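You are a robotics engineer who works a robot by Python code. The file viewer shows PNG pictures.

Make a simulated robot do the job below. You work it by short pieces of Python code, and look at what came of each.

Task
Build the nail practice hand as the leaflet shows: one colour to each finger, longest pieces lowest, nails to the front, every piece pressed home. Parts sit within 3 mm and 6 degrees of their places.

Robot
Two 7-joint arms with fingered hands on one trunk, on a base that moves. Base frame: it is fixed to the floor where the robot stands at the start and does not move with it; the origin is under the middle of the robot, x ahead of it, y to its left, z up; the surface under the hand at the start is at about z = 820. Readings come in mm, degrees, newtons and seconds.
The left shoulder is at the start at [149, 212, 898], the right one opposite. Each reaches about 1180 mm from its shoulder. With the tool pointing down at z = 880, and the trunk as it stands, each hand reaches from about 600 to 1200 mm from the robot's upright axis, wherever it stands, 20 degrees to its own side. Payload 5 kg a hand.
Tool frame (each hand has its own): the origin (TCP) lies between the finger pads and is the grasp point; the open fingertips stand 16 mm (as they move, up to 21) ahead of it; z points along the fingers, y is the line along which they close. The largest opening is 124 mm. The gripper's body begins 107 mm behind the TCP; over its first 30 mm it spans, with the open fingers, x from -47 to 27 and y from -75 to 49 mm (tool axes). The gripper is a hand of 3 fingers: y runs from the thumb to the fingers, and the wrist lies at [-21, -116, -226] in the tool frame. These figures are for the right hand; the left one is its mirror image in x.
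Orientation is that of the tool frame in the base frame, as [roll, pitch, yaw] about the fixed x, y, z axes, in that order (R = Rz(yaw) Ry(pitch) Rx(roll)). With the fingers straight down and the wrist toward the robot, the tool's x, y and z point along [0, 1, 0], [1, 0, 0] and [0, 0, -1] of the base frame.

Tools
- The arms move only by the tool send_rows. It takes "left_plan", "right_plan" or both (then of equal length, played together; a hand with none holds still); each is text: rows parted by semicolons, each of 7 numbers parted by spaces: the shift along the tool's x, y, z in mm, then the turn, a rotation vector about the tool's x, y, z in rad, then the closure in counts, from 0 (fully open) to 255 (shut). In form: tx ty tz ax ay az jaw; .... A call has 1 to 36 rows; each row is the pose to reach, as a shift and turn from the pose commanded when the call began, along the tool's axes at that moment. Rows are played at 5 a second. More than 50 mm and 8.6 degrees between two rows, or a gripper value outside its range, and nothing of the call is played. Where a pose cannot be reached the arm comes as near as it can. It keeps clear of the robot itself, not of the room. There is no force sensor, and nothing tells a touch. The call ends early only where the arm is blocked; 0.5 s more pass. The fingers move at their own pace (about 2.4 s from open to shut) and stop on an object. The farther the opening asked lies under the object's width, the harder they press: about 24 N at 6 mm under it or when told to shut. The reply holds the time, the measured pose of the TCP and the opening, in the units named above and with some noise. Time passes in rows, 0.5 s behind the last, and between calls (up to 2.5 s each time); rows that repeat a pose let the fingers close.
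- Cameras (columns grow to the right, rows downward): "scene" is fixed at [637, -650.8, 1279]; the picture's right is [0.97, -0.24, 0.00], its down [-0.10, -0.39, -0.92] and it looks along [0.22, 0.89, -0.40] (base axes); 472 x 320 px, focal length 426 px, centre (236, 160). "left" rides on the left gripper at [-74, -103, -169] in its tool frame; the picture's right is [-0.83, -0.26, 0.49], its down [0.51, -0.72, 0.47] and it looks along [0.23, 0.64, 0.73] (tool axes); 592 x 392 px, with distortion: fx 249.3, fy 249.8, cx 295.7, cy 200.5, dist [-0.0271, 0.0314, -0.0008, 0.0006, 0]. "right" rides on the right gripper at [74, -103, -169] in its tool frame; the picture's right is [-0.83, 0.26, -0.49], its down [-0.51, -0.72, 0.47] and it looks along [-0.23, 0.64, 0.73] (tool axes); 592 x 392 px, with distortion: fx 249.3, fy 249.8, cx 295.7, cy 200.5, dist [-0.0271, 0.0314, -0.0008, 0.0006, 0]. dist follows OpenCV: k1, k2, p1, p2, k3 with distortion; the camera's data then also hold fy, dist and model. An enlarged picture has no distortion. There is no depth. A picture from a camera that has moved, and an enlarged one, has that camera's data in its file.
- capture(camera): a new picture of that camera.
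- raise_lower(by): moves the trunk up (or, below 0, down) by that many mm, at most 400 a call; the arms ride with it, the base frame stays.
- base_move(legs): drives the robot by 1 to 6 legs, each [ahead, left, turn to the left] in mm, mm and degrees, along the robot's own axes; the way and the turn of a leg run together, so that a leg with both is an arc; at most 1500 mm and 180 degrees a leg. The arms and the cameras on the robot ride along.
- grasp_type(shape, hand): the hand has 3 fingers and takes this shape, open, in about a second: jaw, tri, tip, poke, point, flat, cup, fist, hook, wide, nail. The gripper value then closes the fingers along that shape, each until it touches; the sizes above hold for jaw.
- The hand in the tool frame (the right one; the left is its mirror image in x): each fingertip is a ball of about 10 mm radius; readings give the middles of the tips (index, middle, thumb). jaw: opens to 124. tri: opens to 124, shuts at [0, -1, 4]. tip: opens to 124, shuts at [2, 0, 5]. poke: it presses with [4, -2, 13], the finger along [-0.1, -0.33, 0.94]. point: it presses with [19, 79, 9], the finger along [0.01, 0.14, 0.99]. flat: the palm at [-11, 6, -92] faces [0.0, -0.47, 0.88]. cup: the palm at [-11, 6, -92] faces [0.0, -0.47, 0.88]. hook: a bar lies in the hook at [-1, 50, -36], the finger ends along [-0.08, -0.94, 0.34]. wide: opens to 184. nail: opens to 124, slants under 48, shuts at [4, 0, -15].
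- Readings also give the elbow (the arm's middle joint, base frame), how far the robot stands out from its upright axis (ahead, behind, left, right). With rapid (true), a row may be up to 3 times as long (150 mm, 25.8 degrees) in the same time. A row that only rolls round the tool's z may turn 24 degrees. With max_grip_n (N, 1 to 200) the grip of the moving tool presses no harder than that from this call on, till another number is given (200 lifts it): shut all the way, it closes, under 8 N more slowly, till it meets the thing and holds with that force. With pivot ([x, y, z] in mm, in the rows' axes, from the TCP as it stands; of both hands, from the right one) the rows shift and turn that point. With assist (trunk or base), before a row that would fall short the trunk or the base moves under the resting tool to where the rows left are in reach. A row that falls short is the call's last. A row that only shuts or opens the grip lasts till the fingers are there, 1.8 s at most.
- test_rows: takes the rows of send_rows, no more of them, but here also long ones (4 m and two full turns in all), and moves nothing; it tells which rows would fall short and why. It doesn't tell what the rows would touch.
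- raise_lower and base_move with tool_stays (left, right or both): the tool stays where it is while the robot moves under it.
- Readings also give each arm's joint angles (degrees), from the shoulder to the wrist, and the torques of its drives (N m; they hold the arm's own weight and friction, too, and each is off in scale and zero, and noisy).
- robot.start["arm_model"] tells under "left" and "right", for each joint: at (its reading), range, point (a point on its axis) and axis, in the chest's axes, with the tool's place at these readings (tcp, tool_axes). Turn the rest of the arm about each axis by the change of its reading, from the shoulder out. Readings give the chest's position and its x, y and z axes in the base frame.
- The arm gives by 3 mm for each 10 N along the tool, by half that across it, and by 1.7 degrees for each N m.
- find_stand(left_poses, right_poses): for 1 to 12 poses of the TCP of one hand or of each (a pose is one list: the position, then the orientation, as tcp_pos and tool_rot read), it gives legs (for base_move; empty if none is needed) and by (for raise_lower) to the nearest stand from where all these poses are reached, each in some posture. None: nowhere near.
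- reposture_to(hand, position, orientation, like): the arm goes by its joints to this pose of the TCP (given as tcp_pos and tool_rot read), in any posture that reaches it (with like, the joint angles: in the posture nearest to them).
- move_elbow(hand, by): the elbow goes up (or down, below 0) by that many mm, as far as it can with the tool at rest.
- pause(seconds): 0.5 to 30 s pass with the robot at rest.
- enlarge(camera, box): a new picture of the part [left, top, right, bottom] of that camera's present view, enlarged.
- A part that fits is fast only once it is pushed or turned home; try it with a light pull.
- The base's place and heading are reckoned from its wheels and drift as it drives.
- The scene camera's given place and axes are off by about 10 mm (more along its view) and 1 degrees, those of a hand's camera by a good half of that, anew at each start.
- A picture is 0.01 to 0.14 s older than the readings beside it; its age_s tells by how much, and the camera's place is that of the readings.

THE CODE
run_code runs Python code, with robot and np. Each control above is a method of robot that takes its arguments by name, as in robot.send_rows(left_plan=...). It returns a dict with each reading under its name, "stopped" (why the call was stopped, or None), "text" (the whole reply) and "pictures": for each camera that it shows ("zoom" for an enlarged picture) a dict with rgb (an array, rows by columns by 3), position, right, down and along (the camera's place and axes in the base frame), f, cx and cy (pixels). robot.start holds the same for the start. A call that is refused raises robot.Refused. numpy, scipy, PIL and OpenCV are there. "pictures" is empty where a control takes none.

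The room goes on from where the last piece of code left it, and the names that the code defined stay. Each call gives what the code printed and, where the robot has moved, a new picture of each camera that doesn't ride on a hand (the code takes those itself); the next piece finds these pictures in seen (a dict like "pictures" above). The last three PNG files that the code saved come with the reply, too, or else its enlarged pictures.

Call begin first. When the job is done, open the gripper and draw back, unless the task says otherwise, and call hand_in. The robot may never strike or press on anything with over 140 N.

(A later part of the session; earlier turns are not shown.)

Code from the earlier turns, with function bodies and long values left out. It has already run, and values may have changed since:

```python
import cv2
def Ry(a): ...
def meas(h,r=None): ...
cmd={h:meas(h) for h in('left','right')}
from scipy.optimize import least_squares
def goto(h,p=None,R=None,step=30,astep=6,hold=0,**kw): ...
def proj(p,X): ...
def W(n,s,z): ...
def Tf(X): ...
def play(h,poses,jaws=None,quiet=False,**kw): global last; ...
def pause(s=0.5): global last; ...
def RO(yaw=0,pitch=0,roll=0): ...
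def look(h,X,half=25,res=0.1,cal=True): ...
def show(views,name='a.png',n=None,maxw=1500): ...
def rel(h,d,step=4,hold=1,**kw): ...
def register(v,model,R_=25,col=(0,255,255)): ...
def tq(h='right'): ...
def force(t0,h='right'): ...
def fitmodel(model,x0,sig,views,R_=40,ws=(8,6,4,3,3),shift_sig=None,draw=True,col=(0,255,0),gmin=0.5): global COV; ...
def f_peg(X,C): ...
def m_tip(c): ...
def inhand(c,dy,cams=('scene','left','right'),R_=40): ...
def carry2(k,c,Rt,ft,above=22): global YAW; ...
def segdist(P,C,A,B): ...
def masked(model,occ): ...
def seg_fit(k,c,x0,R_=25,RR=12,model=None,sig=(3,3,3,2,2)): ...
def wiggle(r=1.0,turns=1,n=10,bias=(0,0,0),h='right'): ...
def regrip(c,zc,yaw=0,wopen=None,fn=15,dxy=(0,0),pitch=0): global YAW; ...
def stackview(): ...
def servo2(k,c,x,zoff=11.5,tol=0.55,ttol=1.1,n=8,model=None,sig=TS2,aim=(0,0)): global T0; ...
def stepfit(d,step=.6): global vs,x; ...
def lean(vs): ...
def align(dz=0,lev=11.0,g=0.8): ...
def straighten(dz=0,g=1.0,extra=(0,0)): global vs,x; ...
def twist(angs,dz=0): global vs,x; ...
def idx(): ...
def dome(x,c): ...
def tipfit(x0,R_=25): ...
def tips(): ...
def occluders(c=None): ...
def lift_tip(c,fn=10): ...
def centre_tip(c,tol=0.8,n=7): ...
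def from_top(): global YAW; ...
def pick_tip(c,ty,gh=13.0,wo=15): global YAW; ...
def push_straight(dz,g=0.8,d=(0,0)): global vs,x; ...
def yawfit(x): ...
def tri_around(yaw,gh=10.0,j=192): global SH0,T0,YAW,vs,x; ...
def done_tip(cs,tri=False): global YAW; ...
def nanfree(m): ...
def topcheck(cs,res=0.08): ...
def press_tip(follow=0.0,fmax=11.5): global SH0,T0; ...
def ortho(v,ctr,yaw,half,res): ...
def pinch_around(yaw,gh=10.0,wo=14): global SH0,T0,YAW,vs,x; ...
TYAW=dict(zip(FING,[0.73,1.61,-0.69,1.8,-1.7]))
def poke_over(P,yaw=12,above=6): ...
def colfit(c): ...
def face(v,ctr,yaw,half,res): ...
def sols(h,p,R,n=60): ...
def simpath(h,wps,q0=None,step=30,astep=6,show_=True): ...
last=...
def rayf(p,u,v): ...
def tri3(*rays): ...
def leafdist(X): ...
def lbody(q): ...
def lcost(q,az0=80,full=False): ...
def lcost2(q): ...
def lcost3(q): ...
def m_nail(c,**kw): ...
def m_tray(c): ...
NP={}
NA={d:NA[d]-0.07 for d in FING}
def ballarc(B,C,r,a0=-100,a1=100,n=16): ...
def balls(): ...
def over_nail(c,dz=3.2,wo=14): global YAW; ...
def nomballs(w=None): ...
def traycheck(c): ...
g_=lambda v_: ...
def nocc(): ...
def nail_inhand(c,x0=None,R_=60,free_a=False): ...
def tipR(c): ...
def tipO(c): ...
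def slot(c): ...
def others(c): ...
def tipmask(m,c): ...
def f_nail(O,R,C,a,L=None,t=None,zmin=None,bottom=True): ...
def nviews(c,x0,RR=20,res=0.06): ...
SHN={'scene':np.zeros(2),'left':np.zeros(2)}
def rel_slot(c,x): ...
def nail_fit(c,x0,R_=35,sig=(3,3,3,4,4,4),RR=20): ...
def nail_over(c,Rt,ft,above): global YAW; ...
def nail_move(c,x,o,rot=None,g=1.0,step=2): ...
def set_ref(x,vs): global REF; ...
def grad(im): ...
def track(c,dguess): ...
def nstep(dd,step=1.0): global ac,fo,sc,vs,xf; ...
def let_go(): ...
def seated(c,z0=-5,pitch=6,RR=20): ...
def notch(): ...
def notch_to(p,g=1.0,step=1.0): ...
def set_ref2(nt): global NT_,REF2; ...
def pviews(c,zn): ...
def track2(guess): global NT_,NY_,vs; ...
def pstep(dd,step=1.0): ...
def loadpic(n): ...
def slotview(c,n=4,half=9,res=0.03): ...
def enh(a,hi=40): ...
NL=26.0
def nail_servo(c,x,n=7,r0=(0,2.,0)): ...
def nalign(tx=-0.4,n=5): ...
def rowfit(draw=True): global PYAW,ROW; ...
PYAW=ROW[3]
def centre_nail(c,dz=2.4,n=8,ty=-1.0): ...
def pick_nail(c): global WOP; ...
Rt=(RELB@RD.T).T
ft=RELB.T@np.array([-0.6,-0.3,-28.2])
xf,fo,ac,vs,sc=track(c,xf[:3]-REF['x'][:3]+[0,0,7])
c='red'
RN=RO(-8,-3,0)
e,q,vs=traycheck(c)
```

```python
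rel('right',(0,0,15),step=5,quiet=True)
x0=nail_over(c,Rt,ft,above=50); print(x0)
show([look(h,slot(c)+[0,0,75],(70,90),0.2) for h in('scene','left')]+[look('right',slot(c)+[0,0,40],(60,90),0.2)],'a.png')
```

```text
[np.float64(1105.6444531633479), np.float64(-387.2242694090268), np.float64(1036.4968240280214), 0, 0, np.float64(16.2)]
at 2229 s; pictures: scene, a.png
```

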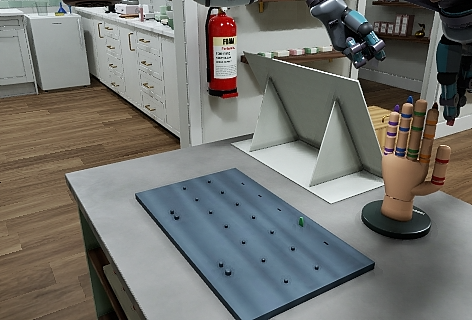

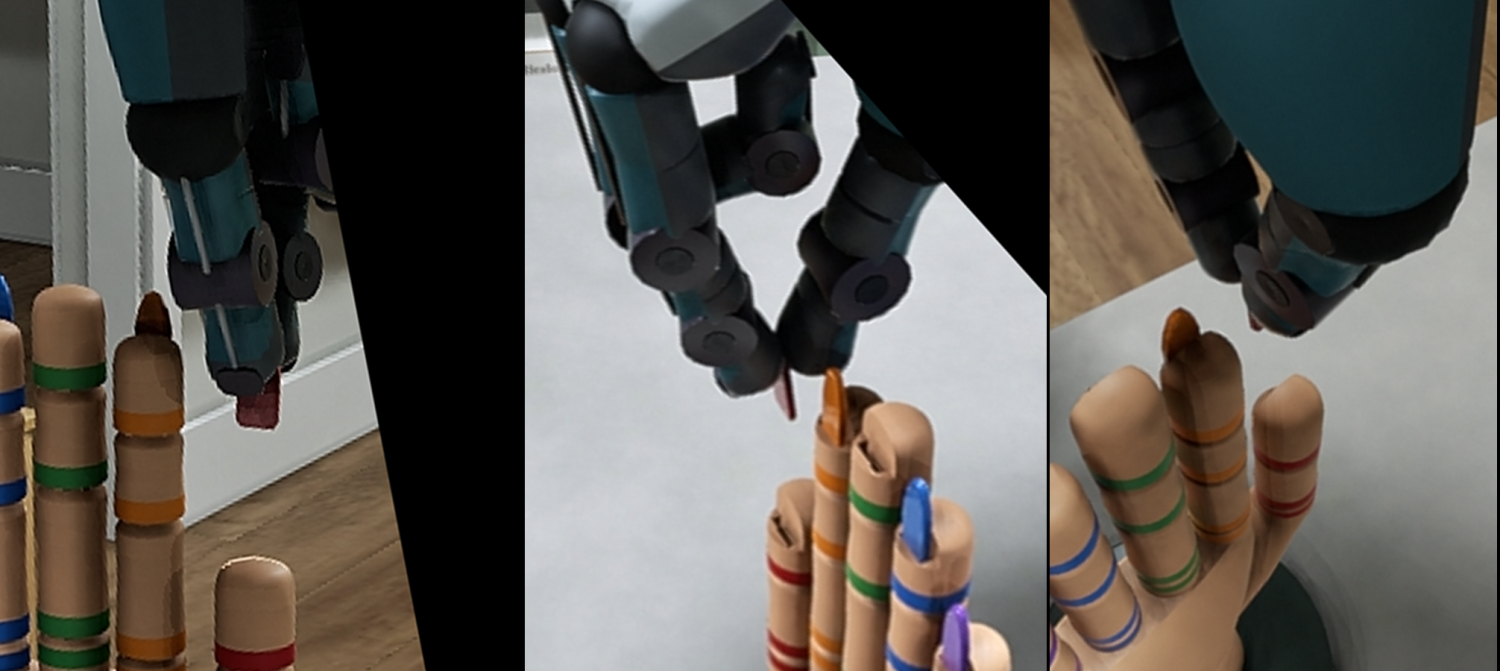

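```python
rel('right',(0,0,-27),step=6,hold=2,quiet=True); pause(.5)
pm,Rm=meas('right'); x0=[*Tf(pm+Rm@ft),4,0,PYAW+TYAW[c]]
x,vs,q,qs=nail_fit(c,x0,R_=70,sig=(4,4,4,6,6,8)); show(vs,'a.png')
```

```text
nail-slot [ 0.56  1.86 21.97] rot [ 1.15  5.21 -2.57] sd [0.03 0.07 0.03 0.28 0.45 0.47] q [0.73, 0.79] [0.83, 0.7] sh [ 0.26 -0.02] [-0.4  -0.35]
at 2231 s; pictures: scene, a.png
```

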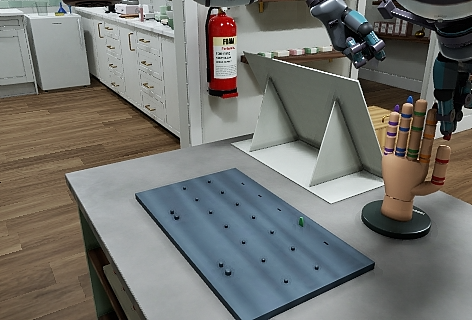

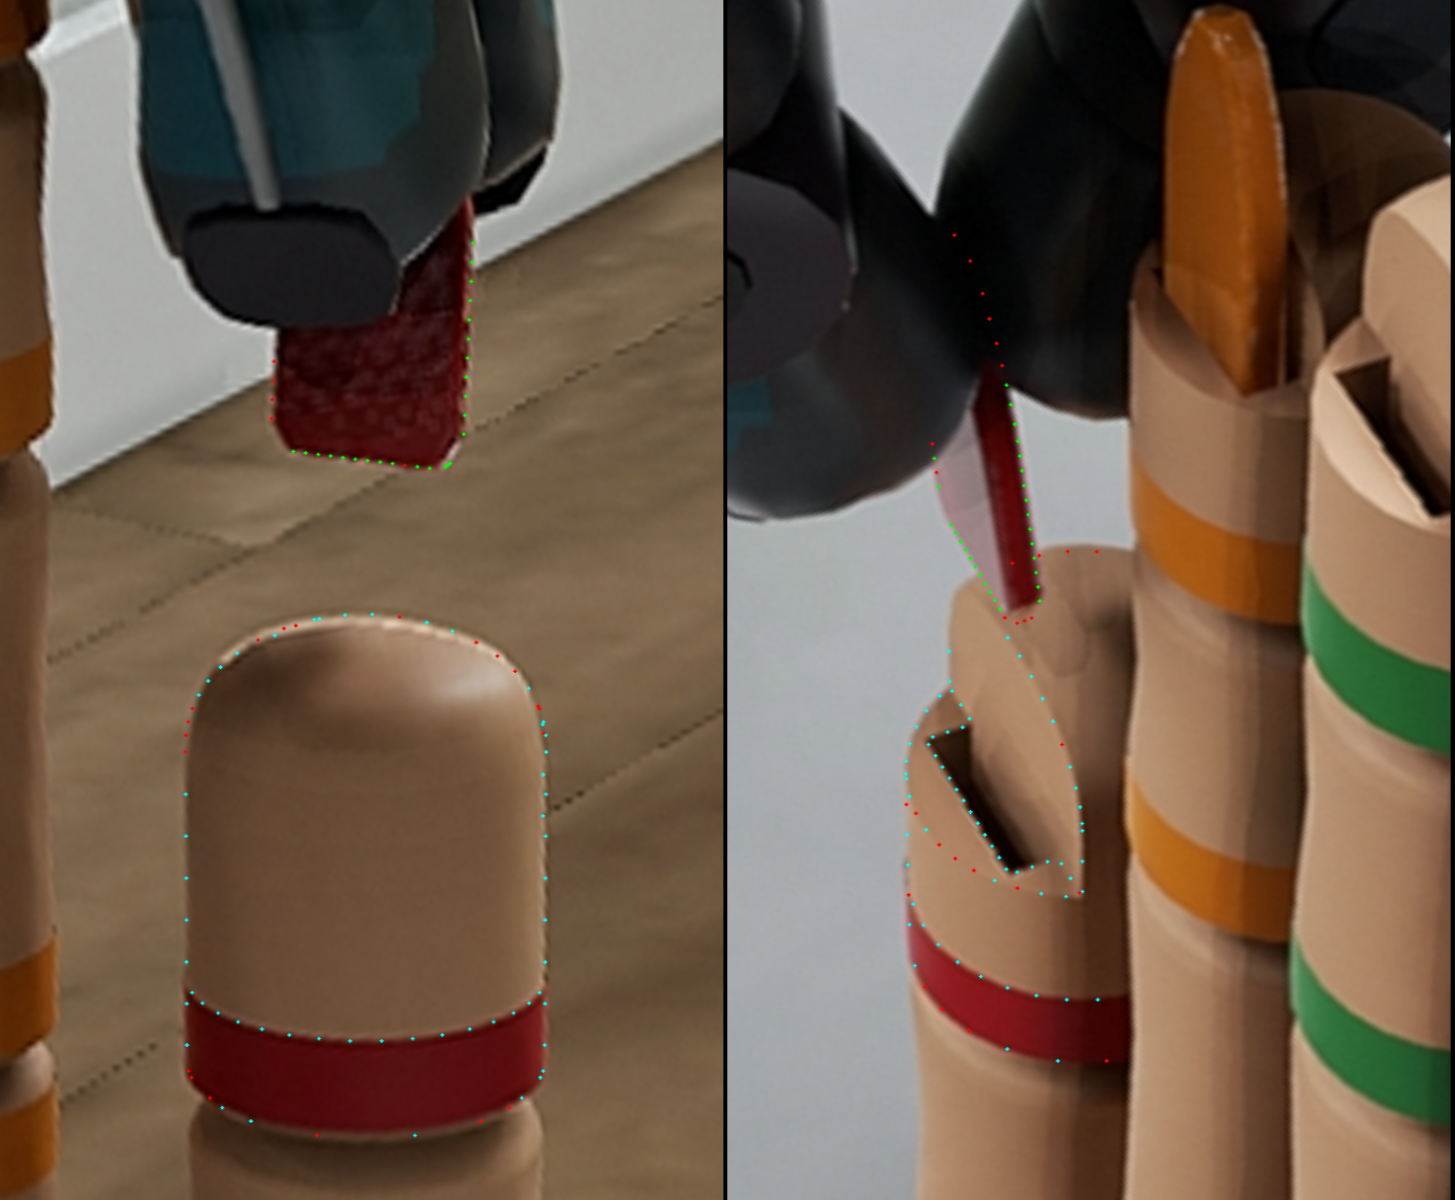

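```python
x,ok=nail_servo(c,x,r0=(0,5.5,0)); print(ok)
GD=NL-2.2; set_ref(x,vs); T0=tq(); xf=x.copy(); show(vs,'a.png')
```

```text
nail-slot [-0.4   0.63 15.74] rot [-0.17  6.01 -1.07] sd [0.04 0.07 0.03 0.27 0.41 0.49] q [0.7, 0.79] [0.67, 0.61] sh [ 0.25 -0.03] [-0.49 -0.41]
nail-slot [ 1.02  0.1  15.65] rot [-0.49  6.15  0.15] sd [0.03 0.05 0.03 0.28 0.39 0.48] q [0.73, 0.81] [0.84, 0.75] sh [ 0.25 -0.04] [-0.43 -0.27]
True
at 2234 s; pictures: scene, a.png
```

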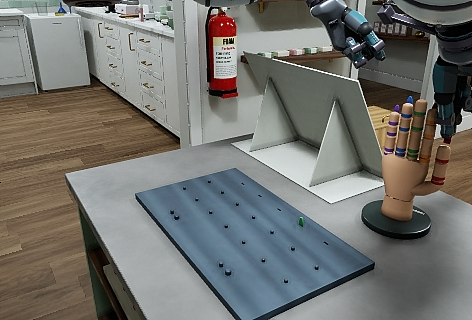

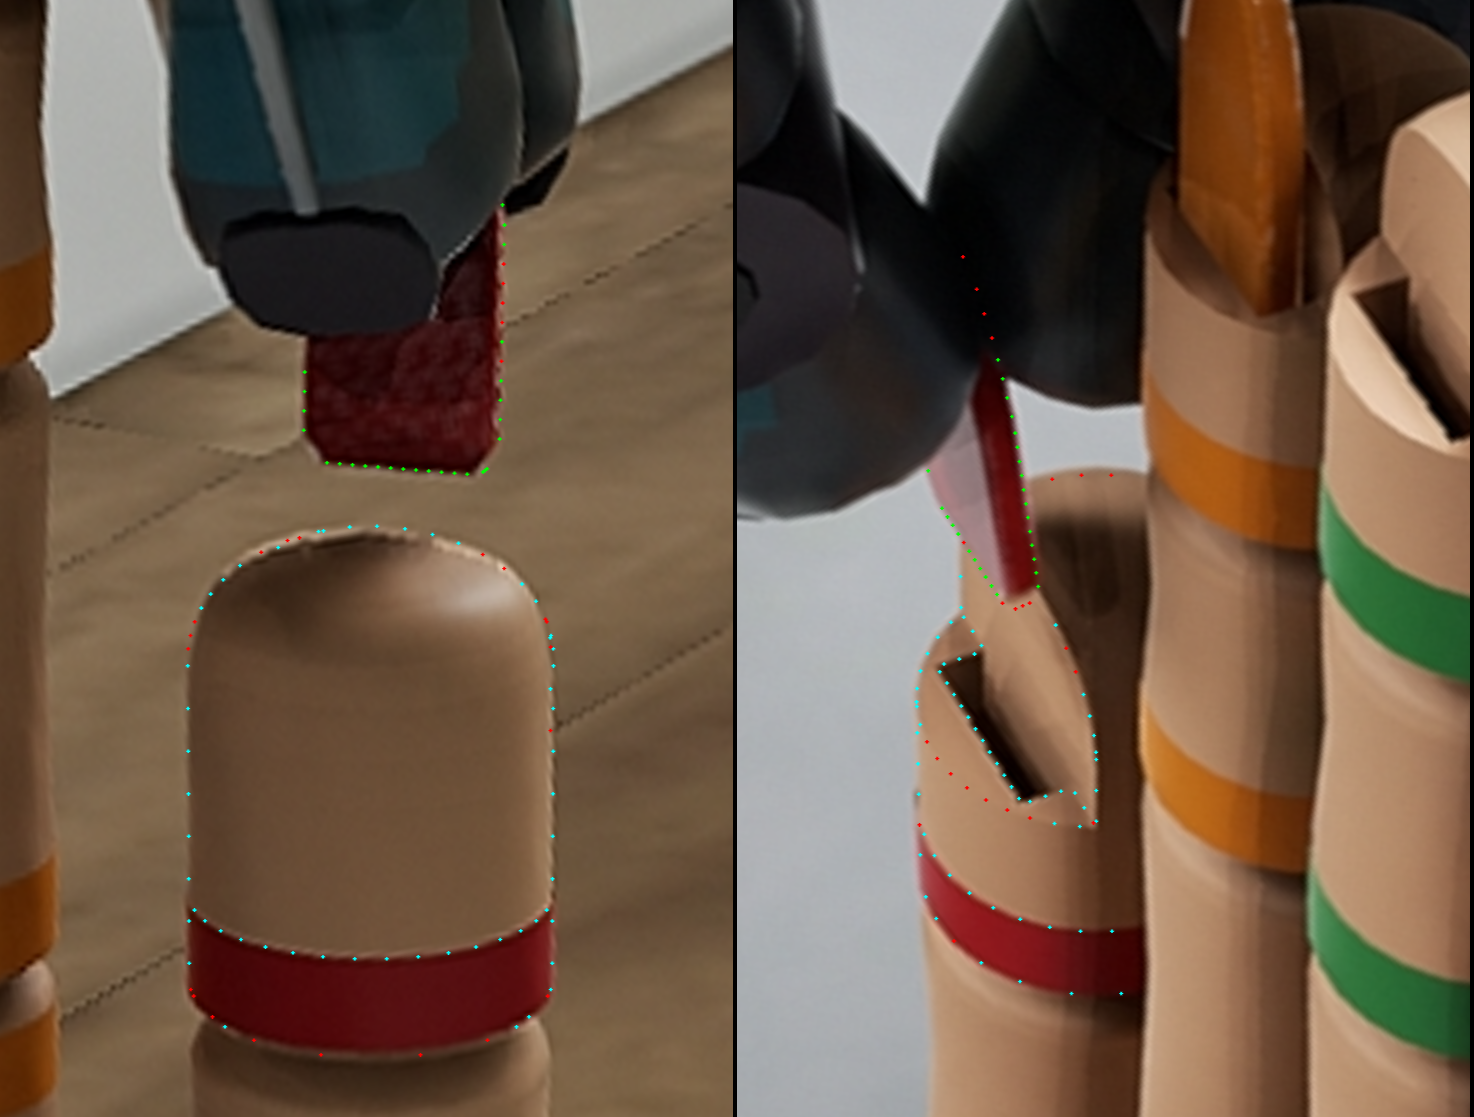

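```python
nstep([0,0,-6],step=1.5); nstep([0.3-fo[0],-0.6*fo[1],2.8-fo[2]],step=1.5); print(nalign(-0.3)); show([v['rgb'] for v in vs],'a.png')
```

```text
free foot [ 1.02  0.   10.09] res 0.03 match [0.86, 0.53] | swing [-1.55 -0.07  1.15 -0.21] foot [ 1.08 -0.68 10.31] [0.64] reg [0.62, 0.81] sh [ 0.24 -0.05] F [-0.6  -0.2   0.22]
free foot [ 0.24 -0.88  1.94] res 0.06 match [0.84, 0.4] | swing [1.86 0.31 2.04 0.15] foot [ 0.09 -0.2   1.81] [0.5] reg [0.67, 0.75] sh [ 0.22 -0.07] F [ 0.27  0.03 -0.37]
POOR
False
at 2237 s; pictures: scene, a.png
```

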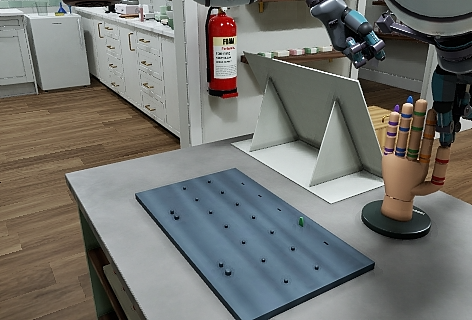

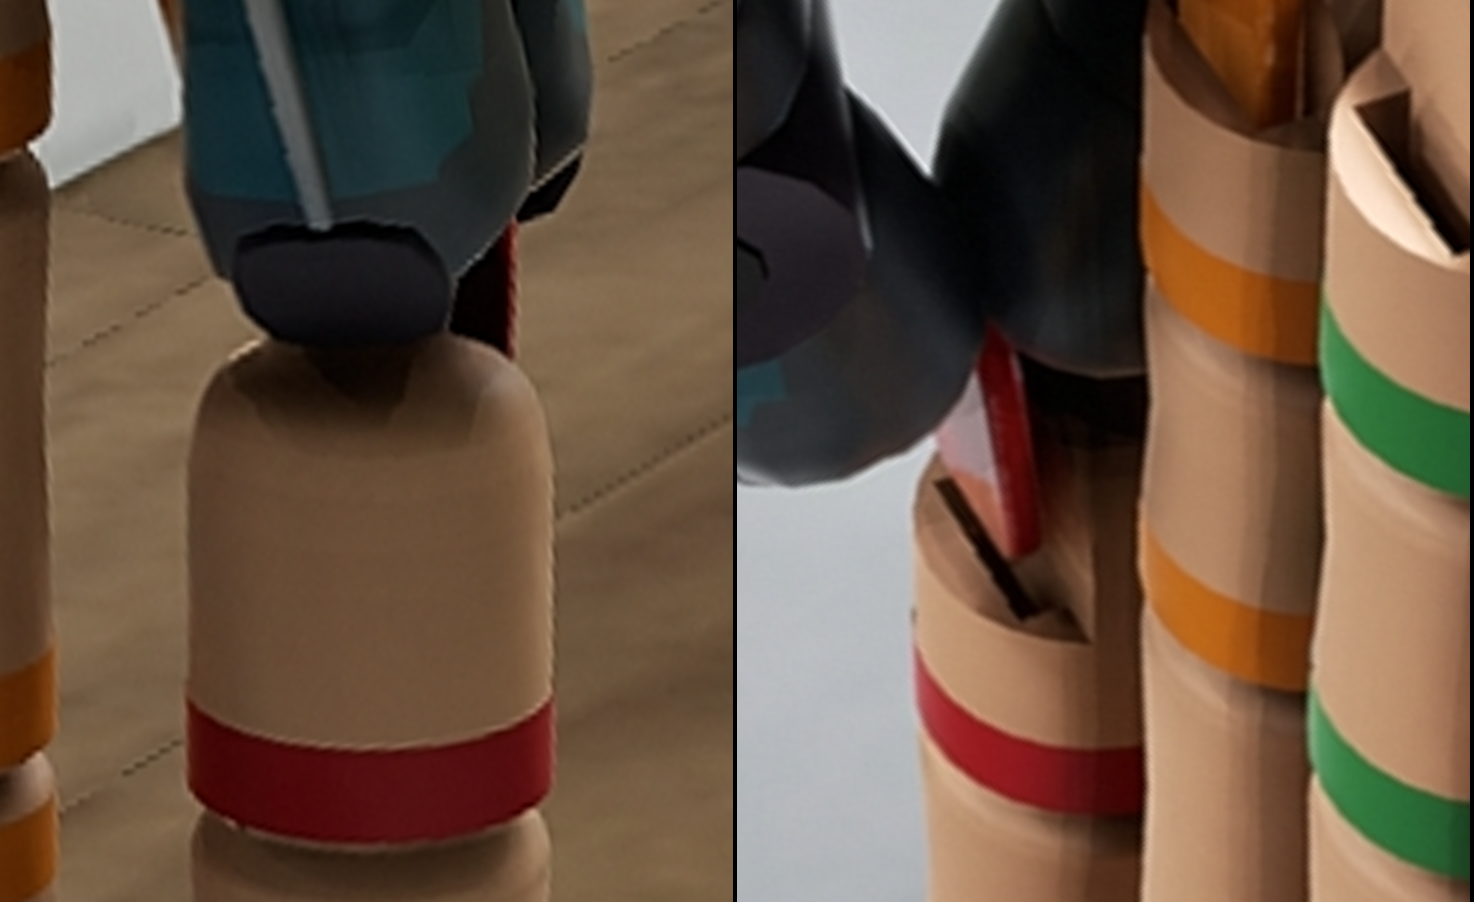

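```python
def set_ref(x,vs,lr=(15,9)):
    global REF
    I,T_=nomballs(0.5); REF=dict(x=np.array(x),B=T_,T={})
    for v in vs:
        u=proj(v,T_[None])[0]; cu=np.round(u).astype(int); f=lambda mm:int(mm/v['res'])
        l,r_,t,b=(9,9,6,10) if v['h']=='scene' else (*lr,9,7)
        y0=max(cu[1]-f(t),0); x0=max(cu[0]-f(l),0); REF['T'][v['h']]=(v['rgb'][y0:cu[1]+f(b),x0:cu[0]+f(r_)],u-[x0,y0])
set_ref(xf,vs,(24,-1)); sc=[1,1]
print(nalign(-0.3)); show([v['rgb'] for v in vs],'a.png')
```

```text
free foot [-0.33  0.05  1.8 ] res 0.06 match [0.89, 0.85] | swing [-0.32 -4.04  0.5  -0.01] foot [ 1.35 -0.1   1.69] [0.46] reg [0.63, 0.75] sh [ 0.21 -0.06] F [-1.42  0.07  0.87]
True
at 2239 s; pictures: scene, a.png
```

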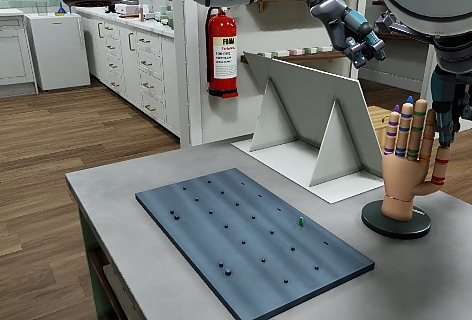

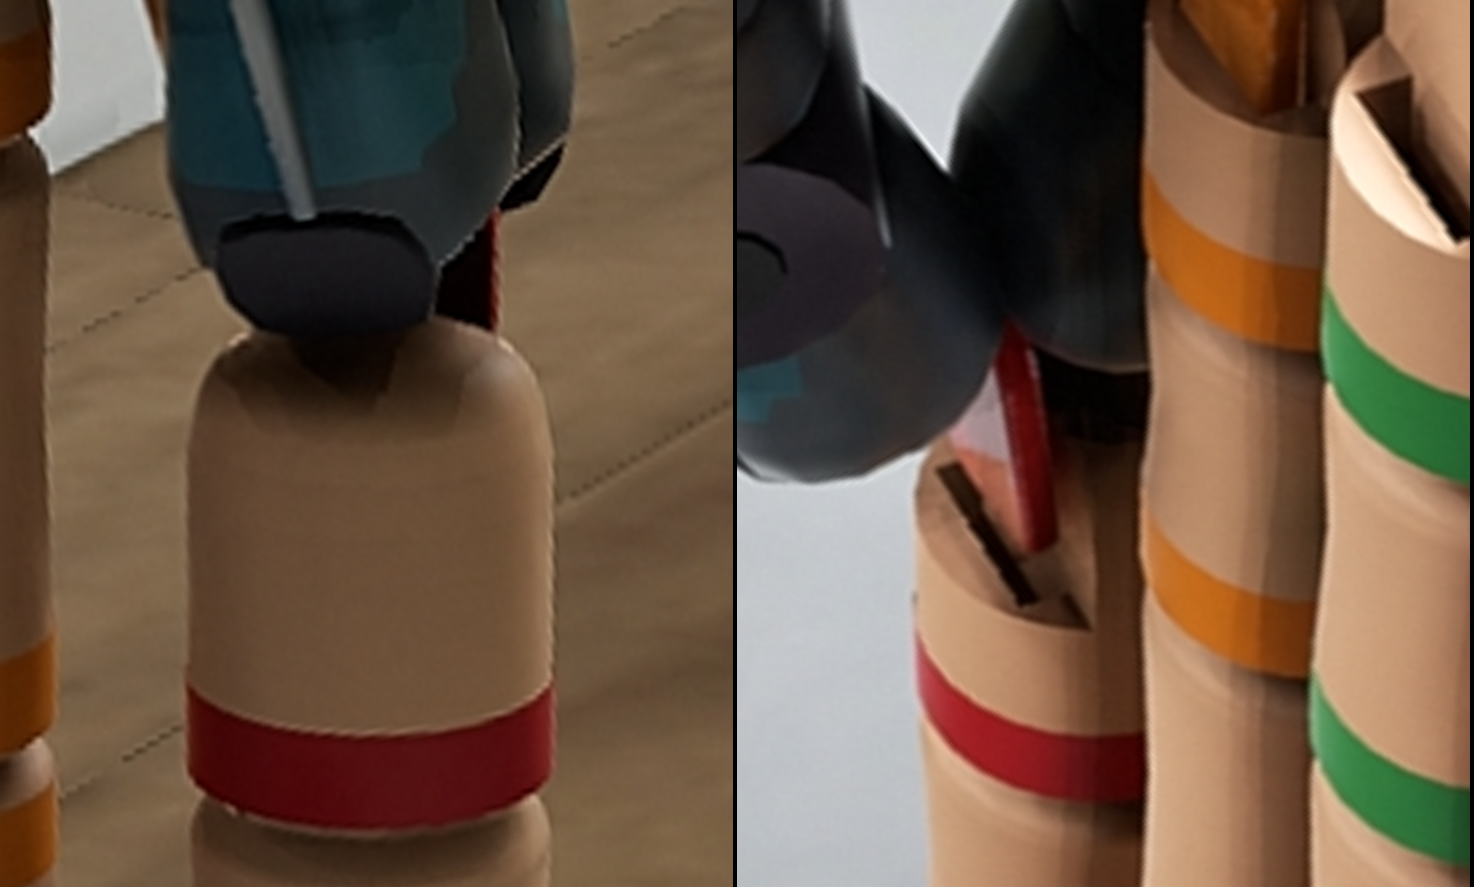

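```python
T0=tq(); nstep([0,0,-1.6]); nstep([0,0,-1.4]); show([v['rgb'] for v in vs],'a.png')
```

```text
free foot [-0.34  0.11  0.45] res 0.14 match [0.84, 0.82] | swing [-0.71 -0.43  5.24 -0.12] foot [-0.11 -0.4   0.56] [0.64] reg [0.66, 0.71] sh [0.31 0.04] F [ 0.81 -0.29  0.12]
free foot [-0.39  0.33  0.3 ] res 0.22 match [0.83, 0.78] | swing [-0.03 -1.44  6.43 -0.11] foot [0.25 0.07 0.36] [0.71] reg [0.68, 0.68] sh [0.58 0.22] F [ 1.94 -0.18  2.39]
at 2241 s; pictures: scene, a.png
```

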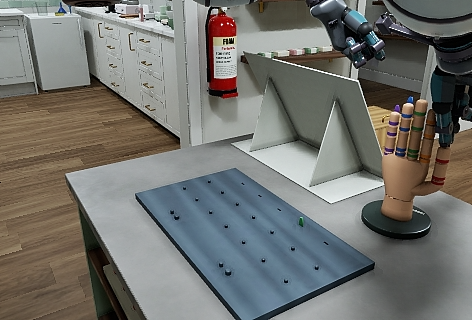

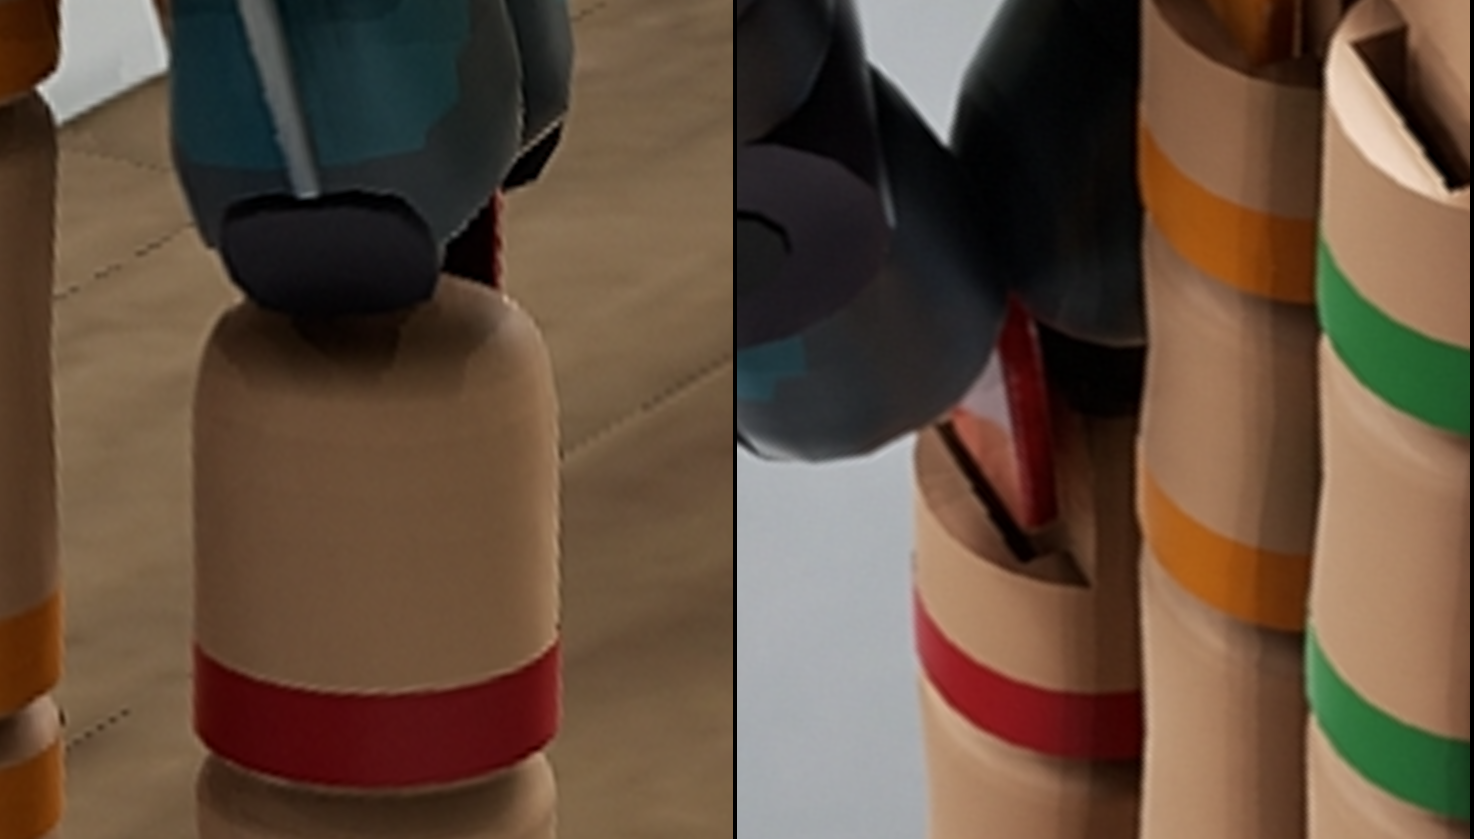

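```python
nstep([0,0,1.0])
v=look('left',slot(c)+[0,0,3],10,0.025); v2=look('scene',slot(c)+[0,0,15],14,0.035)
show([np.uint8(255*(v['rgb']/255.)**0.6),np.uint8(255*(v2['rgb']/255.)**0.6)],'a.png')
```

```text
free foot [-0.55  0.37  0.46] res 0.18 match [0.86, 0.79] | swing [-2.44 -0.54  4.68 -0.23] foot [-0.23 -0.82  0.71] [0.39] reg [0.63, 0.73] sh [0.22 0.02] F [ 4.57  1.33 -1.38]
at 2242 s; pictures: scene, a.png
```

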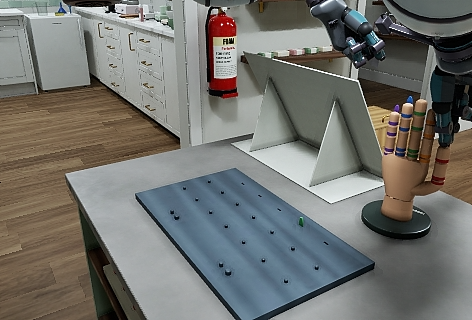

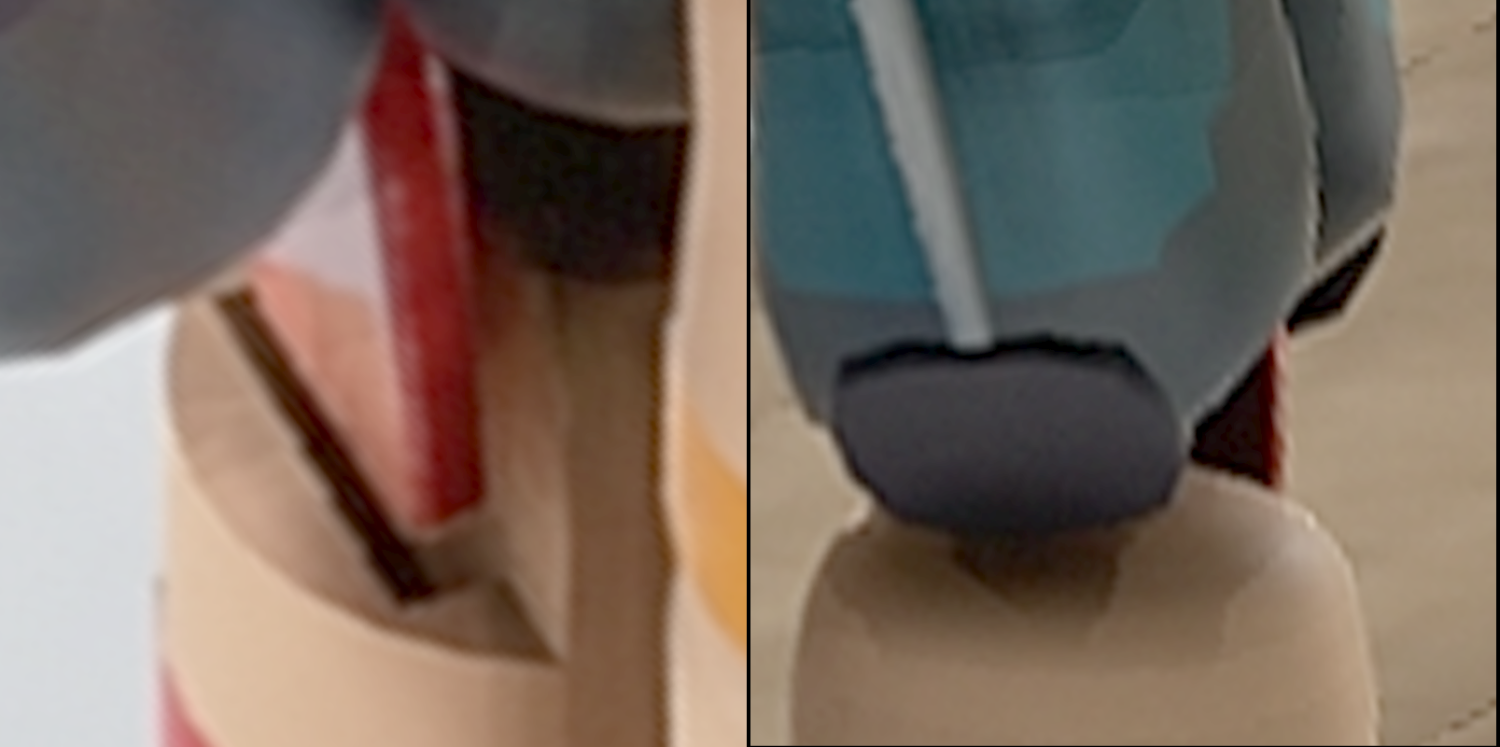

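```python
play('right',[cmd['right']]*4,[250,246,245,245],quiet=True); pause(.5); print('w',last['right_grip_width'])
vs,qs=nviews(c,xf); show([v['rgb'] for v in vs],'a.png')
```

```text
w 3.9
at 2245 s; pictures: scene, a.png
```

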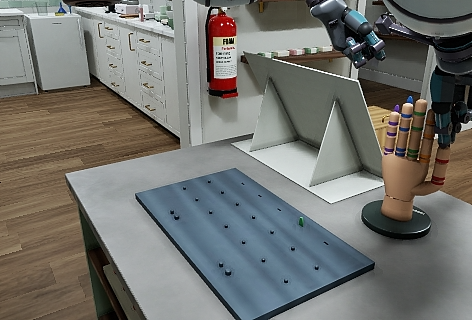

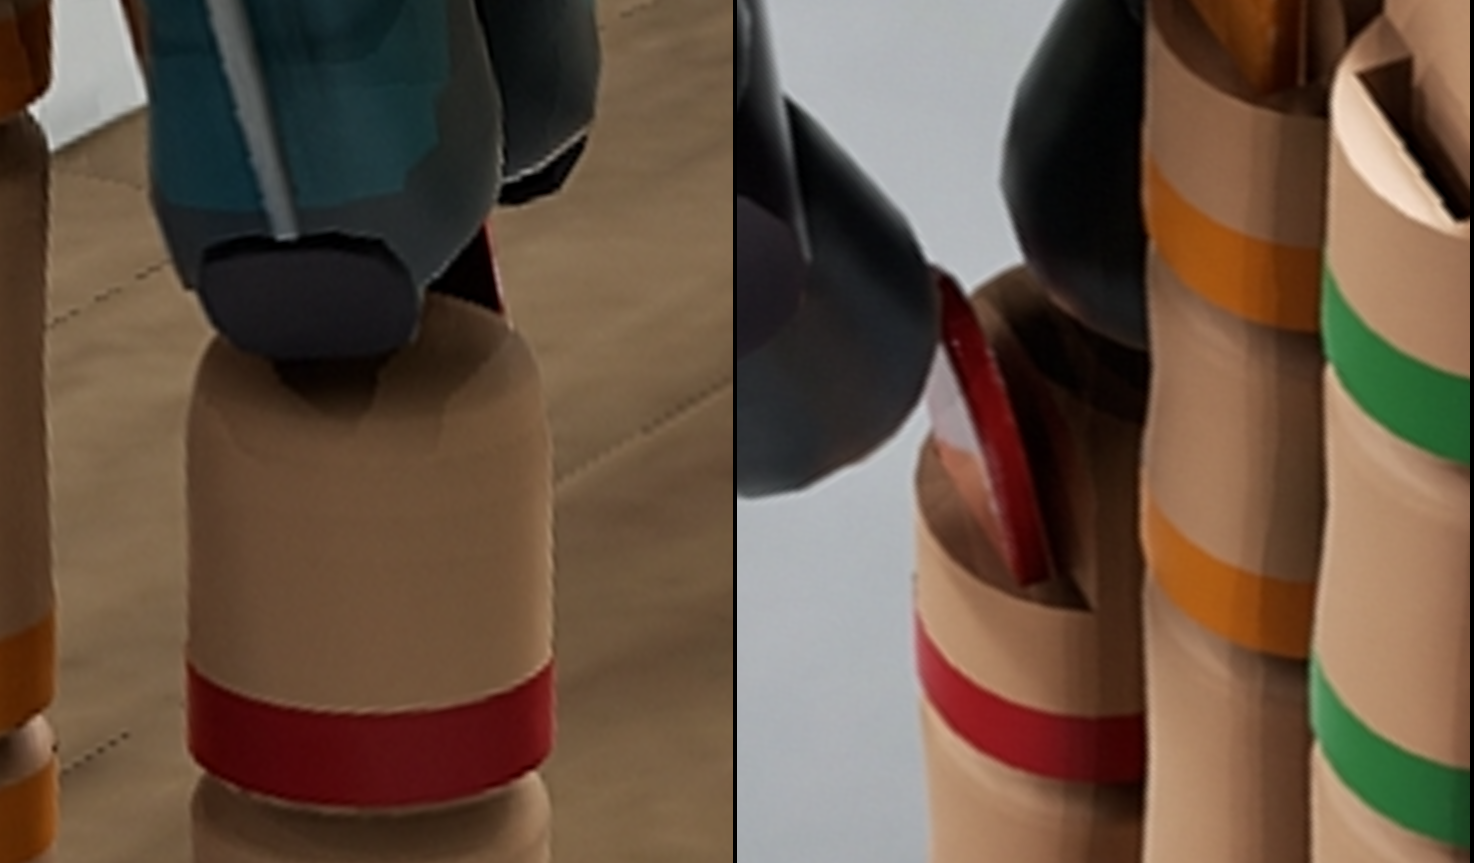

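```python
play('right',[cmd['right']]*4,[240,233,226,226],quiet=True,max_grip_n=200); pause(.5); print('w',last['right_grip_width'],last['right_fingertips'])
rel('right',(0,0,5),step=1.5,quiet=True); pause(.5)
print('index',tipR(c).T@(idx()-slot(c)))
vs=[look(h,slot(c)+tipR(c)@[8,0,20],(26,26),0.1) for h in('scene','left','right')]; show([np.uint8(255*(v['rgb']/255.)**0.7) for v in vs],'a.png')
```

```text
w 12.1 [[2.5, 17.2, 6.5], [-13.1, -3.7, -57.0], [0.1, -18.7, 4.4]]
index [18.71  0.94 27.8 ]
at 2248 s; pictures: scene, a.png
```

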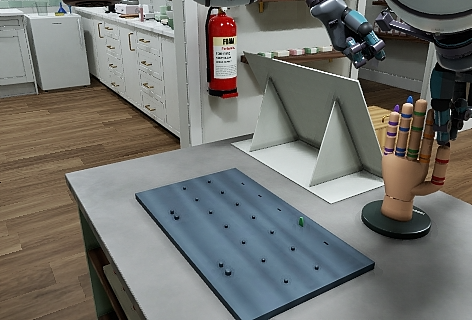

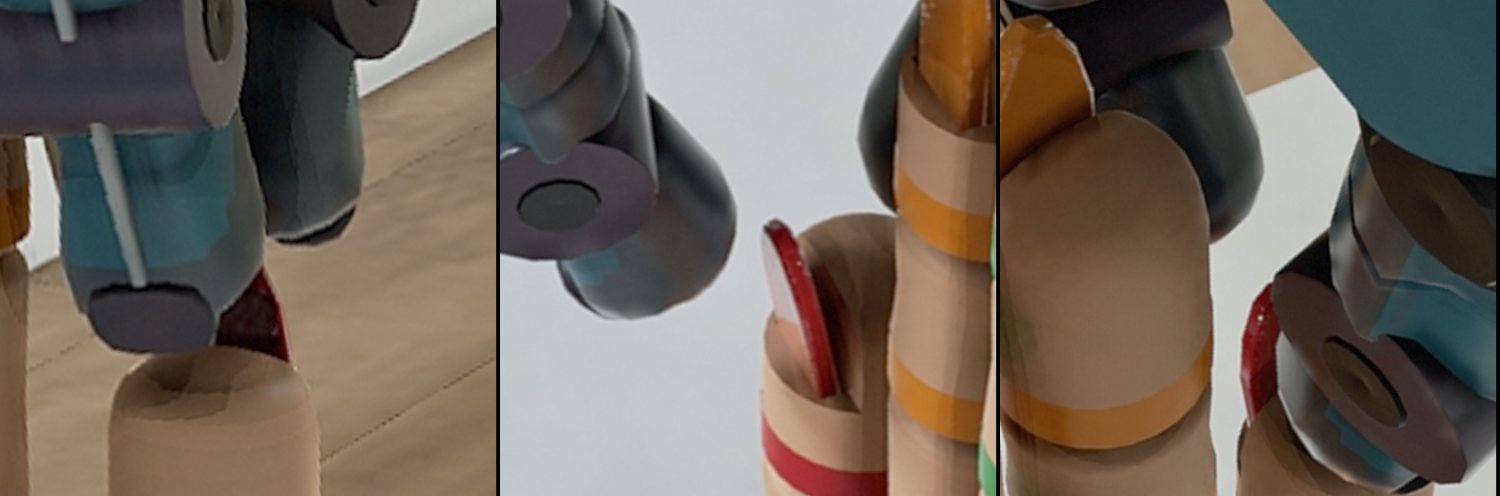

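```python
def bviews(c,res=0.07):
    vs=[];qs=[]; O=slot(c); R=tipR(c); I=idx(); pm,Rm=meas('right'); Tb=pm+Rm@np.array(last['right_fingertips'][2])
    occ=others(c)+[(I,I+Rm@[0,8,-18],10.5),(I+Rm@[0,12,-26],I+Rm@[0,22,-65],15.5),(Tb,Tb+Rm@[0,-8,-18],12.5)]+[(O+R@[0,y,0],O+R@[2,y,18],2.8) for y in(-3.5,0,3.5)]
    for h in('scene','left'):
        v=look(h,O+R@[6,0,12],(26,33),res); s0=SHN['scene'] if h=='scene' else np.zeros(2); v['cx']+=s0[0]/res; v['cy']+=s0[1]/res; v['res']=res
        m=masked(m_tip(c),occ); xt=[*Tf(tipO(c)),0,0,PYAW+TYAW[c]]
        q,s=register(v,lambda C:m(xt,C,0),35 if h=='scene' else 65); s=s*10*res
        if h=='scene': SHN[h]=s0+s
        else: SHN['l']=s
        vs.append(v); qs.append(q)
    bviews.occ=occ[:-3]; return vs,qs
def set_ball(p,ext={'scene':(12,10,8,11),'left':(14,10,9,10)}):
    global BREF,BP
    vs,qs=bviews(c); P=slot(c)+tipR(c)@np.array(p,float); BREF={}; BP=np.array(p,float)
    for v in vs:
        u=proj(v,P[None])[0]; cu=np.round(u).astype(int); f=lambda mm:int(mm/v['res']); l,r_,t,b=ext[v['h']]
        y0=max(cu[1]-f(t),0); x0=max(cu[0]-f(l),0); BREF[v['h']]=(v['rgb'][y0:cu[1]+f(b),x0:cu[0]+f(r_)],u-[x0,y0])
        cv2.circle(v['ov'],tuple(int(k) for k in cu),f(9.6),(255,255,0),1)
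    return vs
def btrack(guess):
    global BP,vs,NPI,sc,BF
    vs,qs=bviews(c); U=[];sc=[]; R=tipR(c); Pg=slot(c)+R@guess
    for v in vs:
        T,a=BREF[v['h']]; u=proj(v,Pg[None])[0]-a; R_=60; G=cv2.copyMakeBorder(grad(v['rgb']),300,300,300,300,cv2.BORDER_CONSTANT)
        X0,Y0=np.round(u).astype(int)+300-R_; S=cv2.matchTemplate(G[Y0:Y0+T.shape[0]+2*R_,X0:X0+T.shape[1]+2*R_],grad(T),cv2.TM_CCORR_NORMED)
        j,i=np.unravel_index(S.argmax(),S.shape); U.append(np.array([X0+i-300,Y0+j-300])+a); sc.append(round(float(S.max()),2))
    o=least_squares(lambda d:np.concatenate([(proj(v,(slot(c)+R@d)[None])[0]-u)*v['res'] for v,u in zip(vs,U)]),guess); BP=o.x
    for v in vs: cv2.circle(v['ov'],tuple(int(k) for k in proj(v,(slot(c)+R@BP)[None])[0]),int(9.6/v['res']),(255,255,0),1)
    def m(y,C,j):
        Rn=R@Ry(y[1]); return f_nail(slot(c)+R@[y[0],0,0]+Rn@[0,0,-5.0],Rn,C,NA[c],bottom=False)
    best=None; mm=tipmask(masked(m,bviews.occ),c)
    for p0 in(-3,1,5,9,13):
        y,q,sh=fitmodel(mm,[0,p0],[.4,5],vs[1:],R_=0,ws=(10,7,5,4),draw=False)
        if best is None or q[0]>best[0]: best=(q[0],y)
    NPI,q,sh=fitmodel(mm,best[1],[.4,5],vs[1:],R_=0,ws=(5,4)); BF=force(T0)
    print('ball',BP,'res',np.round(np.abs(o.fun).max(),2),sc,'read',R.T@(idx()-slot(c)),'| nail',NPI,q,'reg',qs,'sh',SHN['scene'],SHN['l'],'F',BF)
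def bstep(dd,step=1.5):
    rel('right',Tf(tipR(c)@np.array(dd,float)),step=step,quiet=True); pause(.5); btrack(BP+np.array(dd,float))
T0=tq(); vs=set_ball([20.0,0.95,27.0]); show(vs,'a.png')
bstep([-5,-0.7,0.5]); bstep([-3,0,0]); show(vs,'b.png')
```

```text
ball [15.26 -0.64 26.87] res 0.02 [0.88, 0.88] read [14.21 -0.67 26.5 ] | nail [0.15 9.59] [0.58] reg [0.66, 0.7] sh [0.21 0.02] [-0.31 -0.44] F [-3.38 -0.26  0.89]
ball [11.02 -0.02 26.99] res 0.01 [0.78, 0.71] read [10.79 -0.61 28.5 ] | nail [0.24 4.41] [0.74] reg [0.64, 0.77] sh [0.21 0.02] [-0.41 -0.38] F [-2.89 -0.94  1.09]
at 2251 s; pictures: scene, a.png, b.png
```

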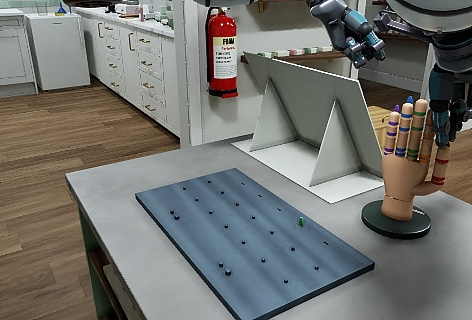

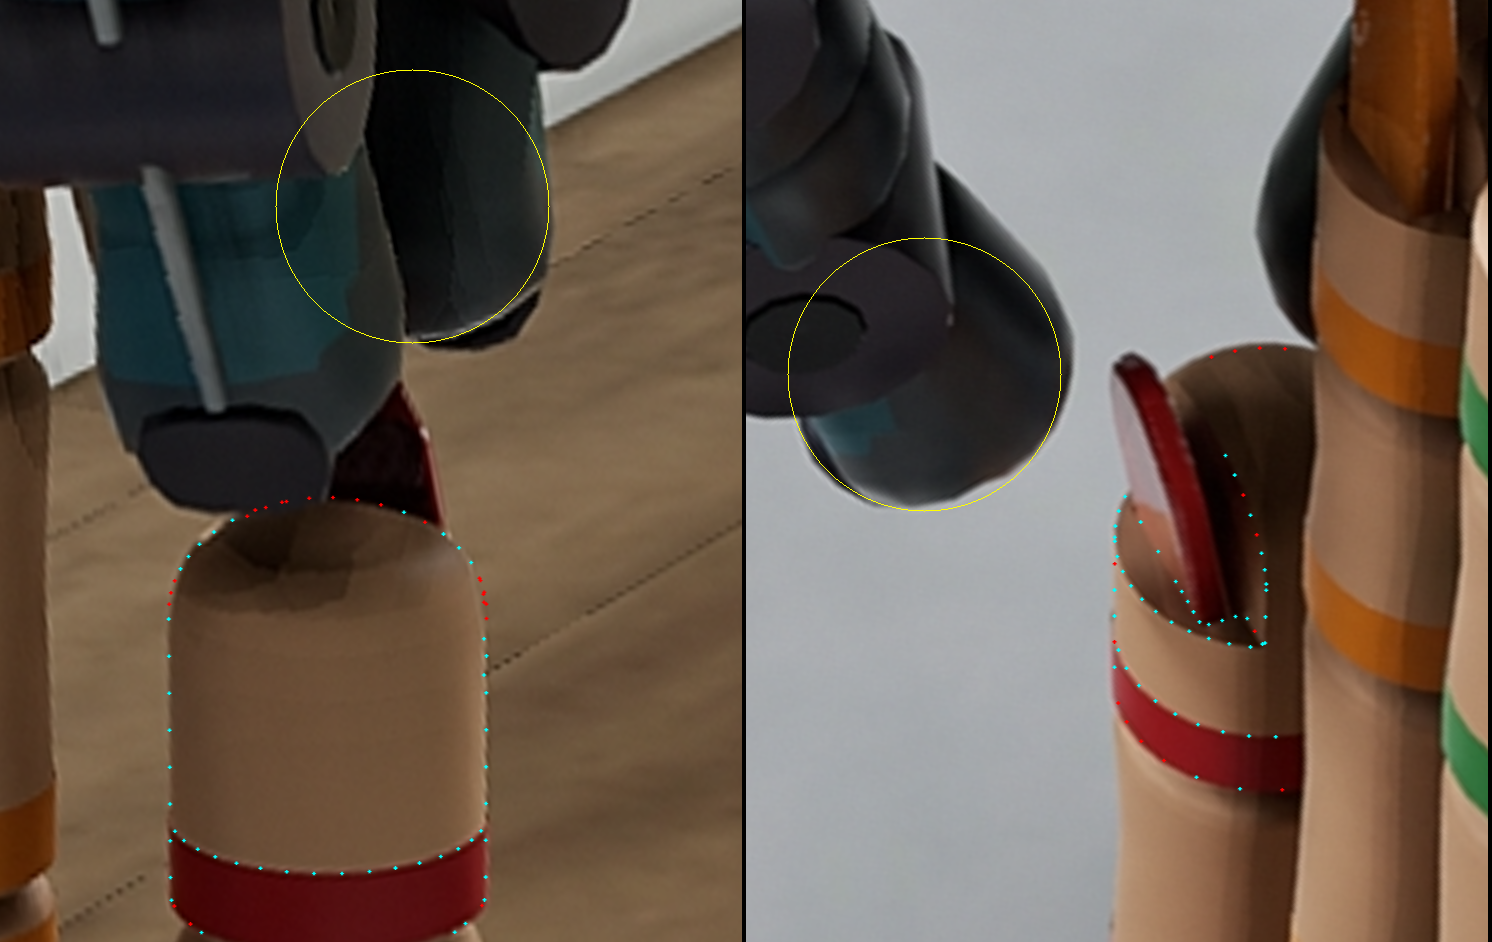

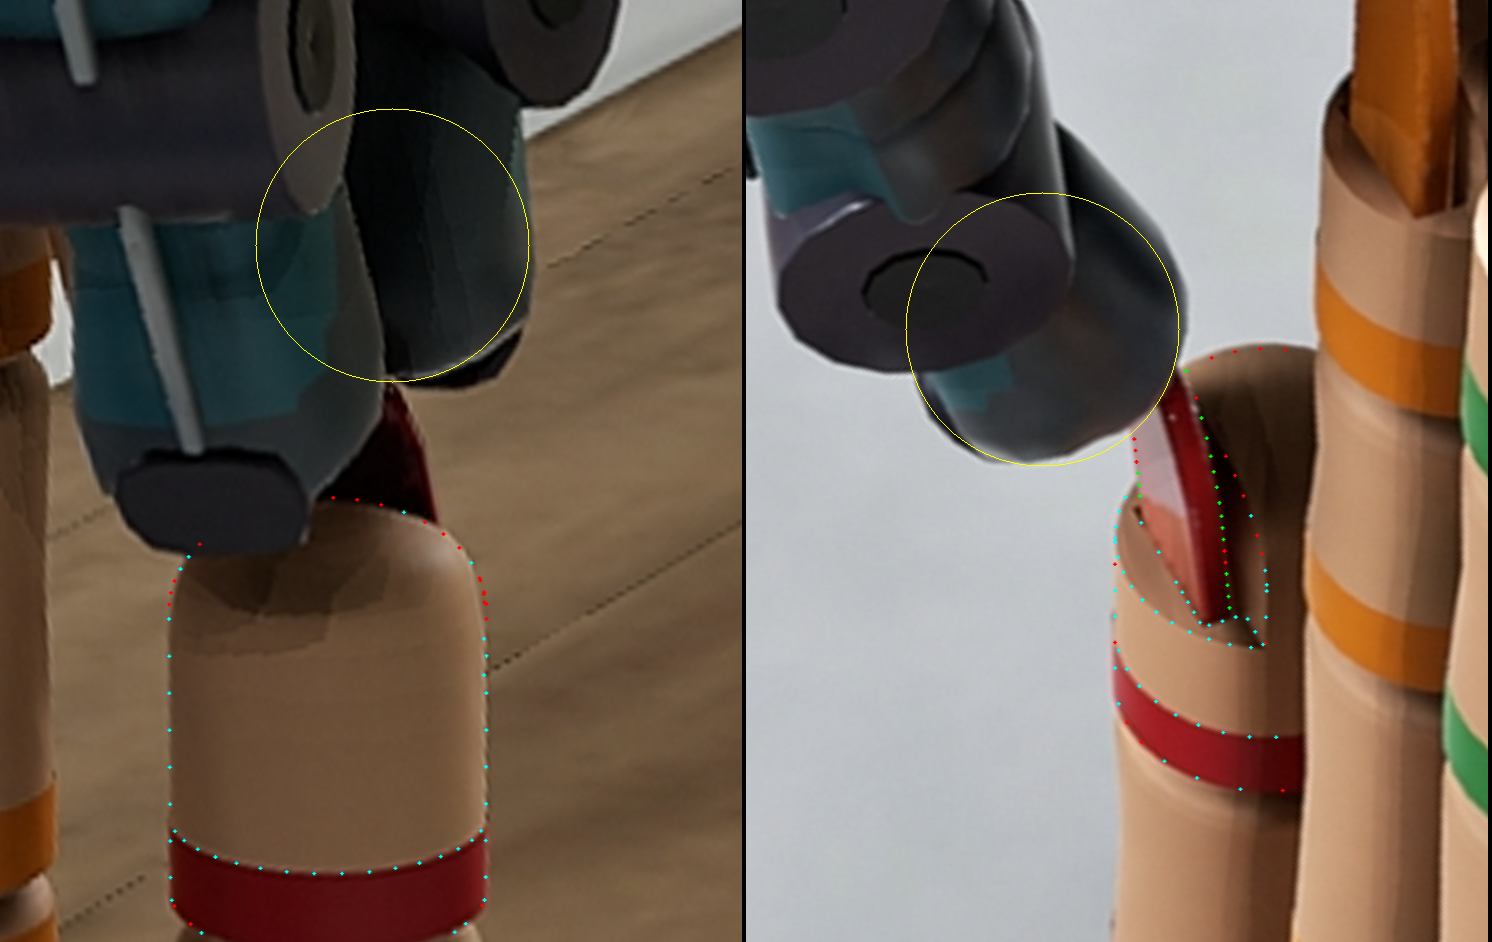

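```python
bstep([-2.0,0,0],step=1); show(vs,'a.png')
bstep([0,0,6.0],step=1.5); show(vs,'b.png')
```

```text
ball [ 9.14 -0.6  26.98] res 0.02 [0.78, 0.67] read [ 8.27 -0.28 27.1 ] | nail [-0.01  0.18] [0.95] reg [0.67, 0.76] sh [0.22 0.02] [-0.42 -0.39] F [-2.38 -0.41  1.6 ]
ball [ 9.87  0.2  32.17] res 0.07 [0.76, 0.61] read [ 8.71 -0.33 32.2 ] | nail [ 0.06 13.67] [0.68] reg [0.69, 0.77] sh [0.23 0.04] [-0.39 -0.41] F [-2.36 -0.62  1.42]
at 2254 s; pictures: scene, a.png, b.png
```

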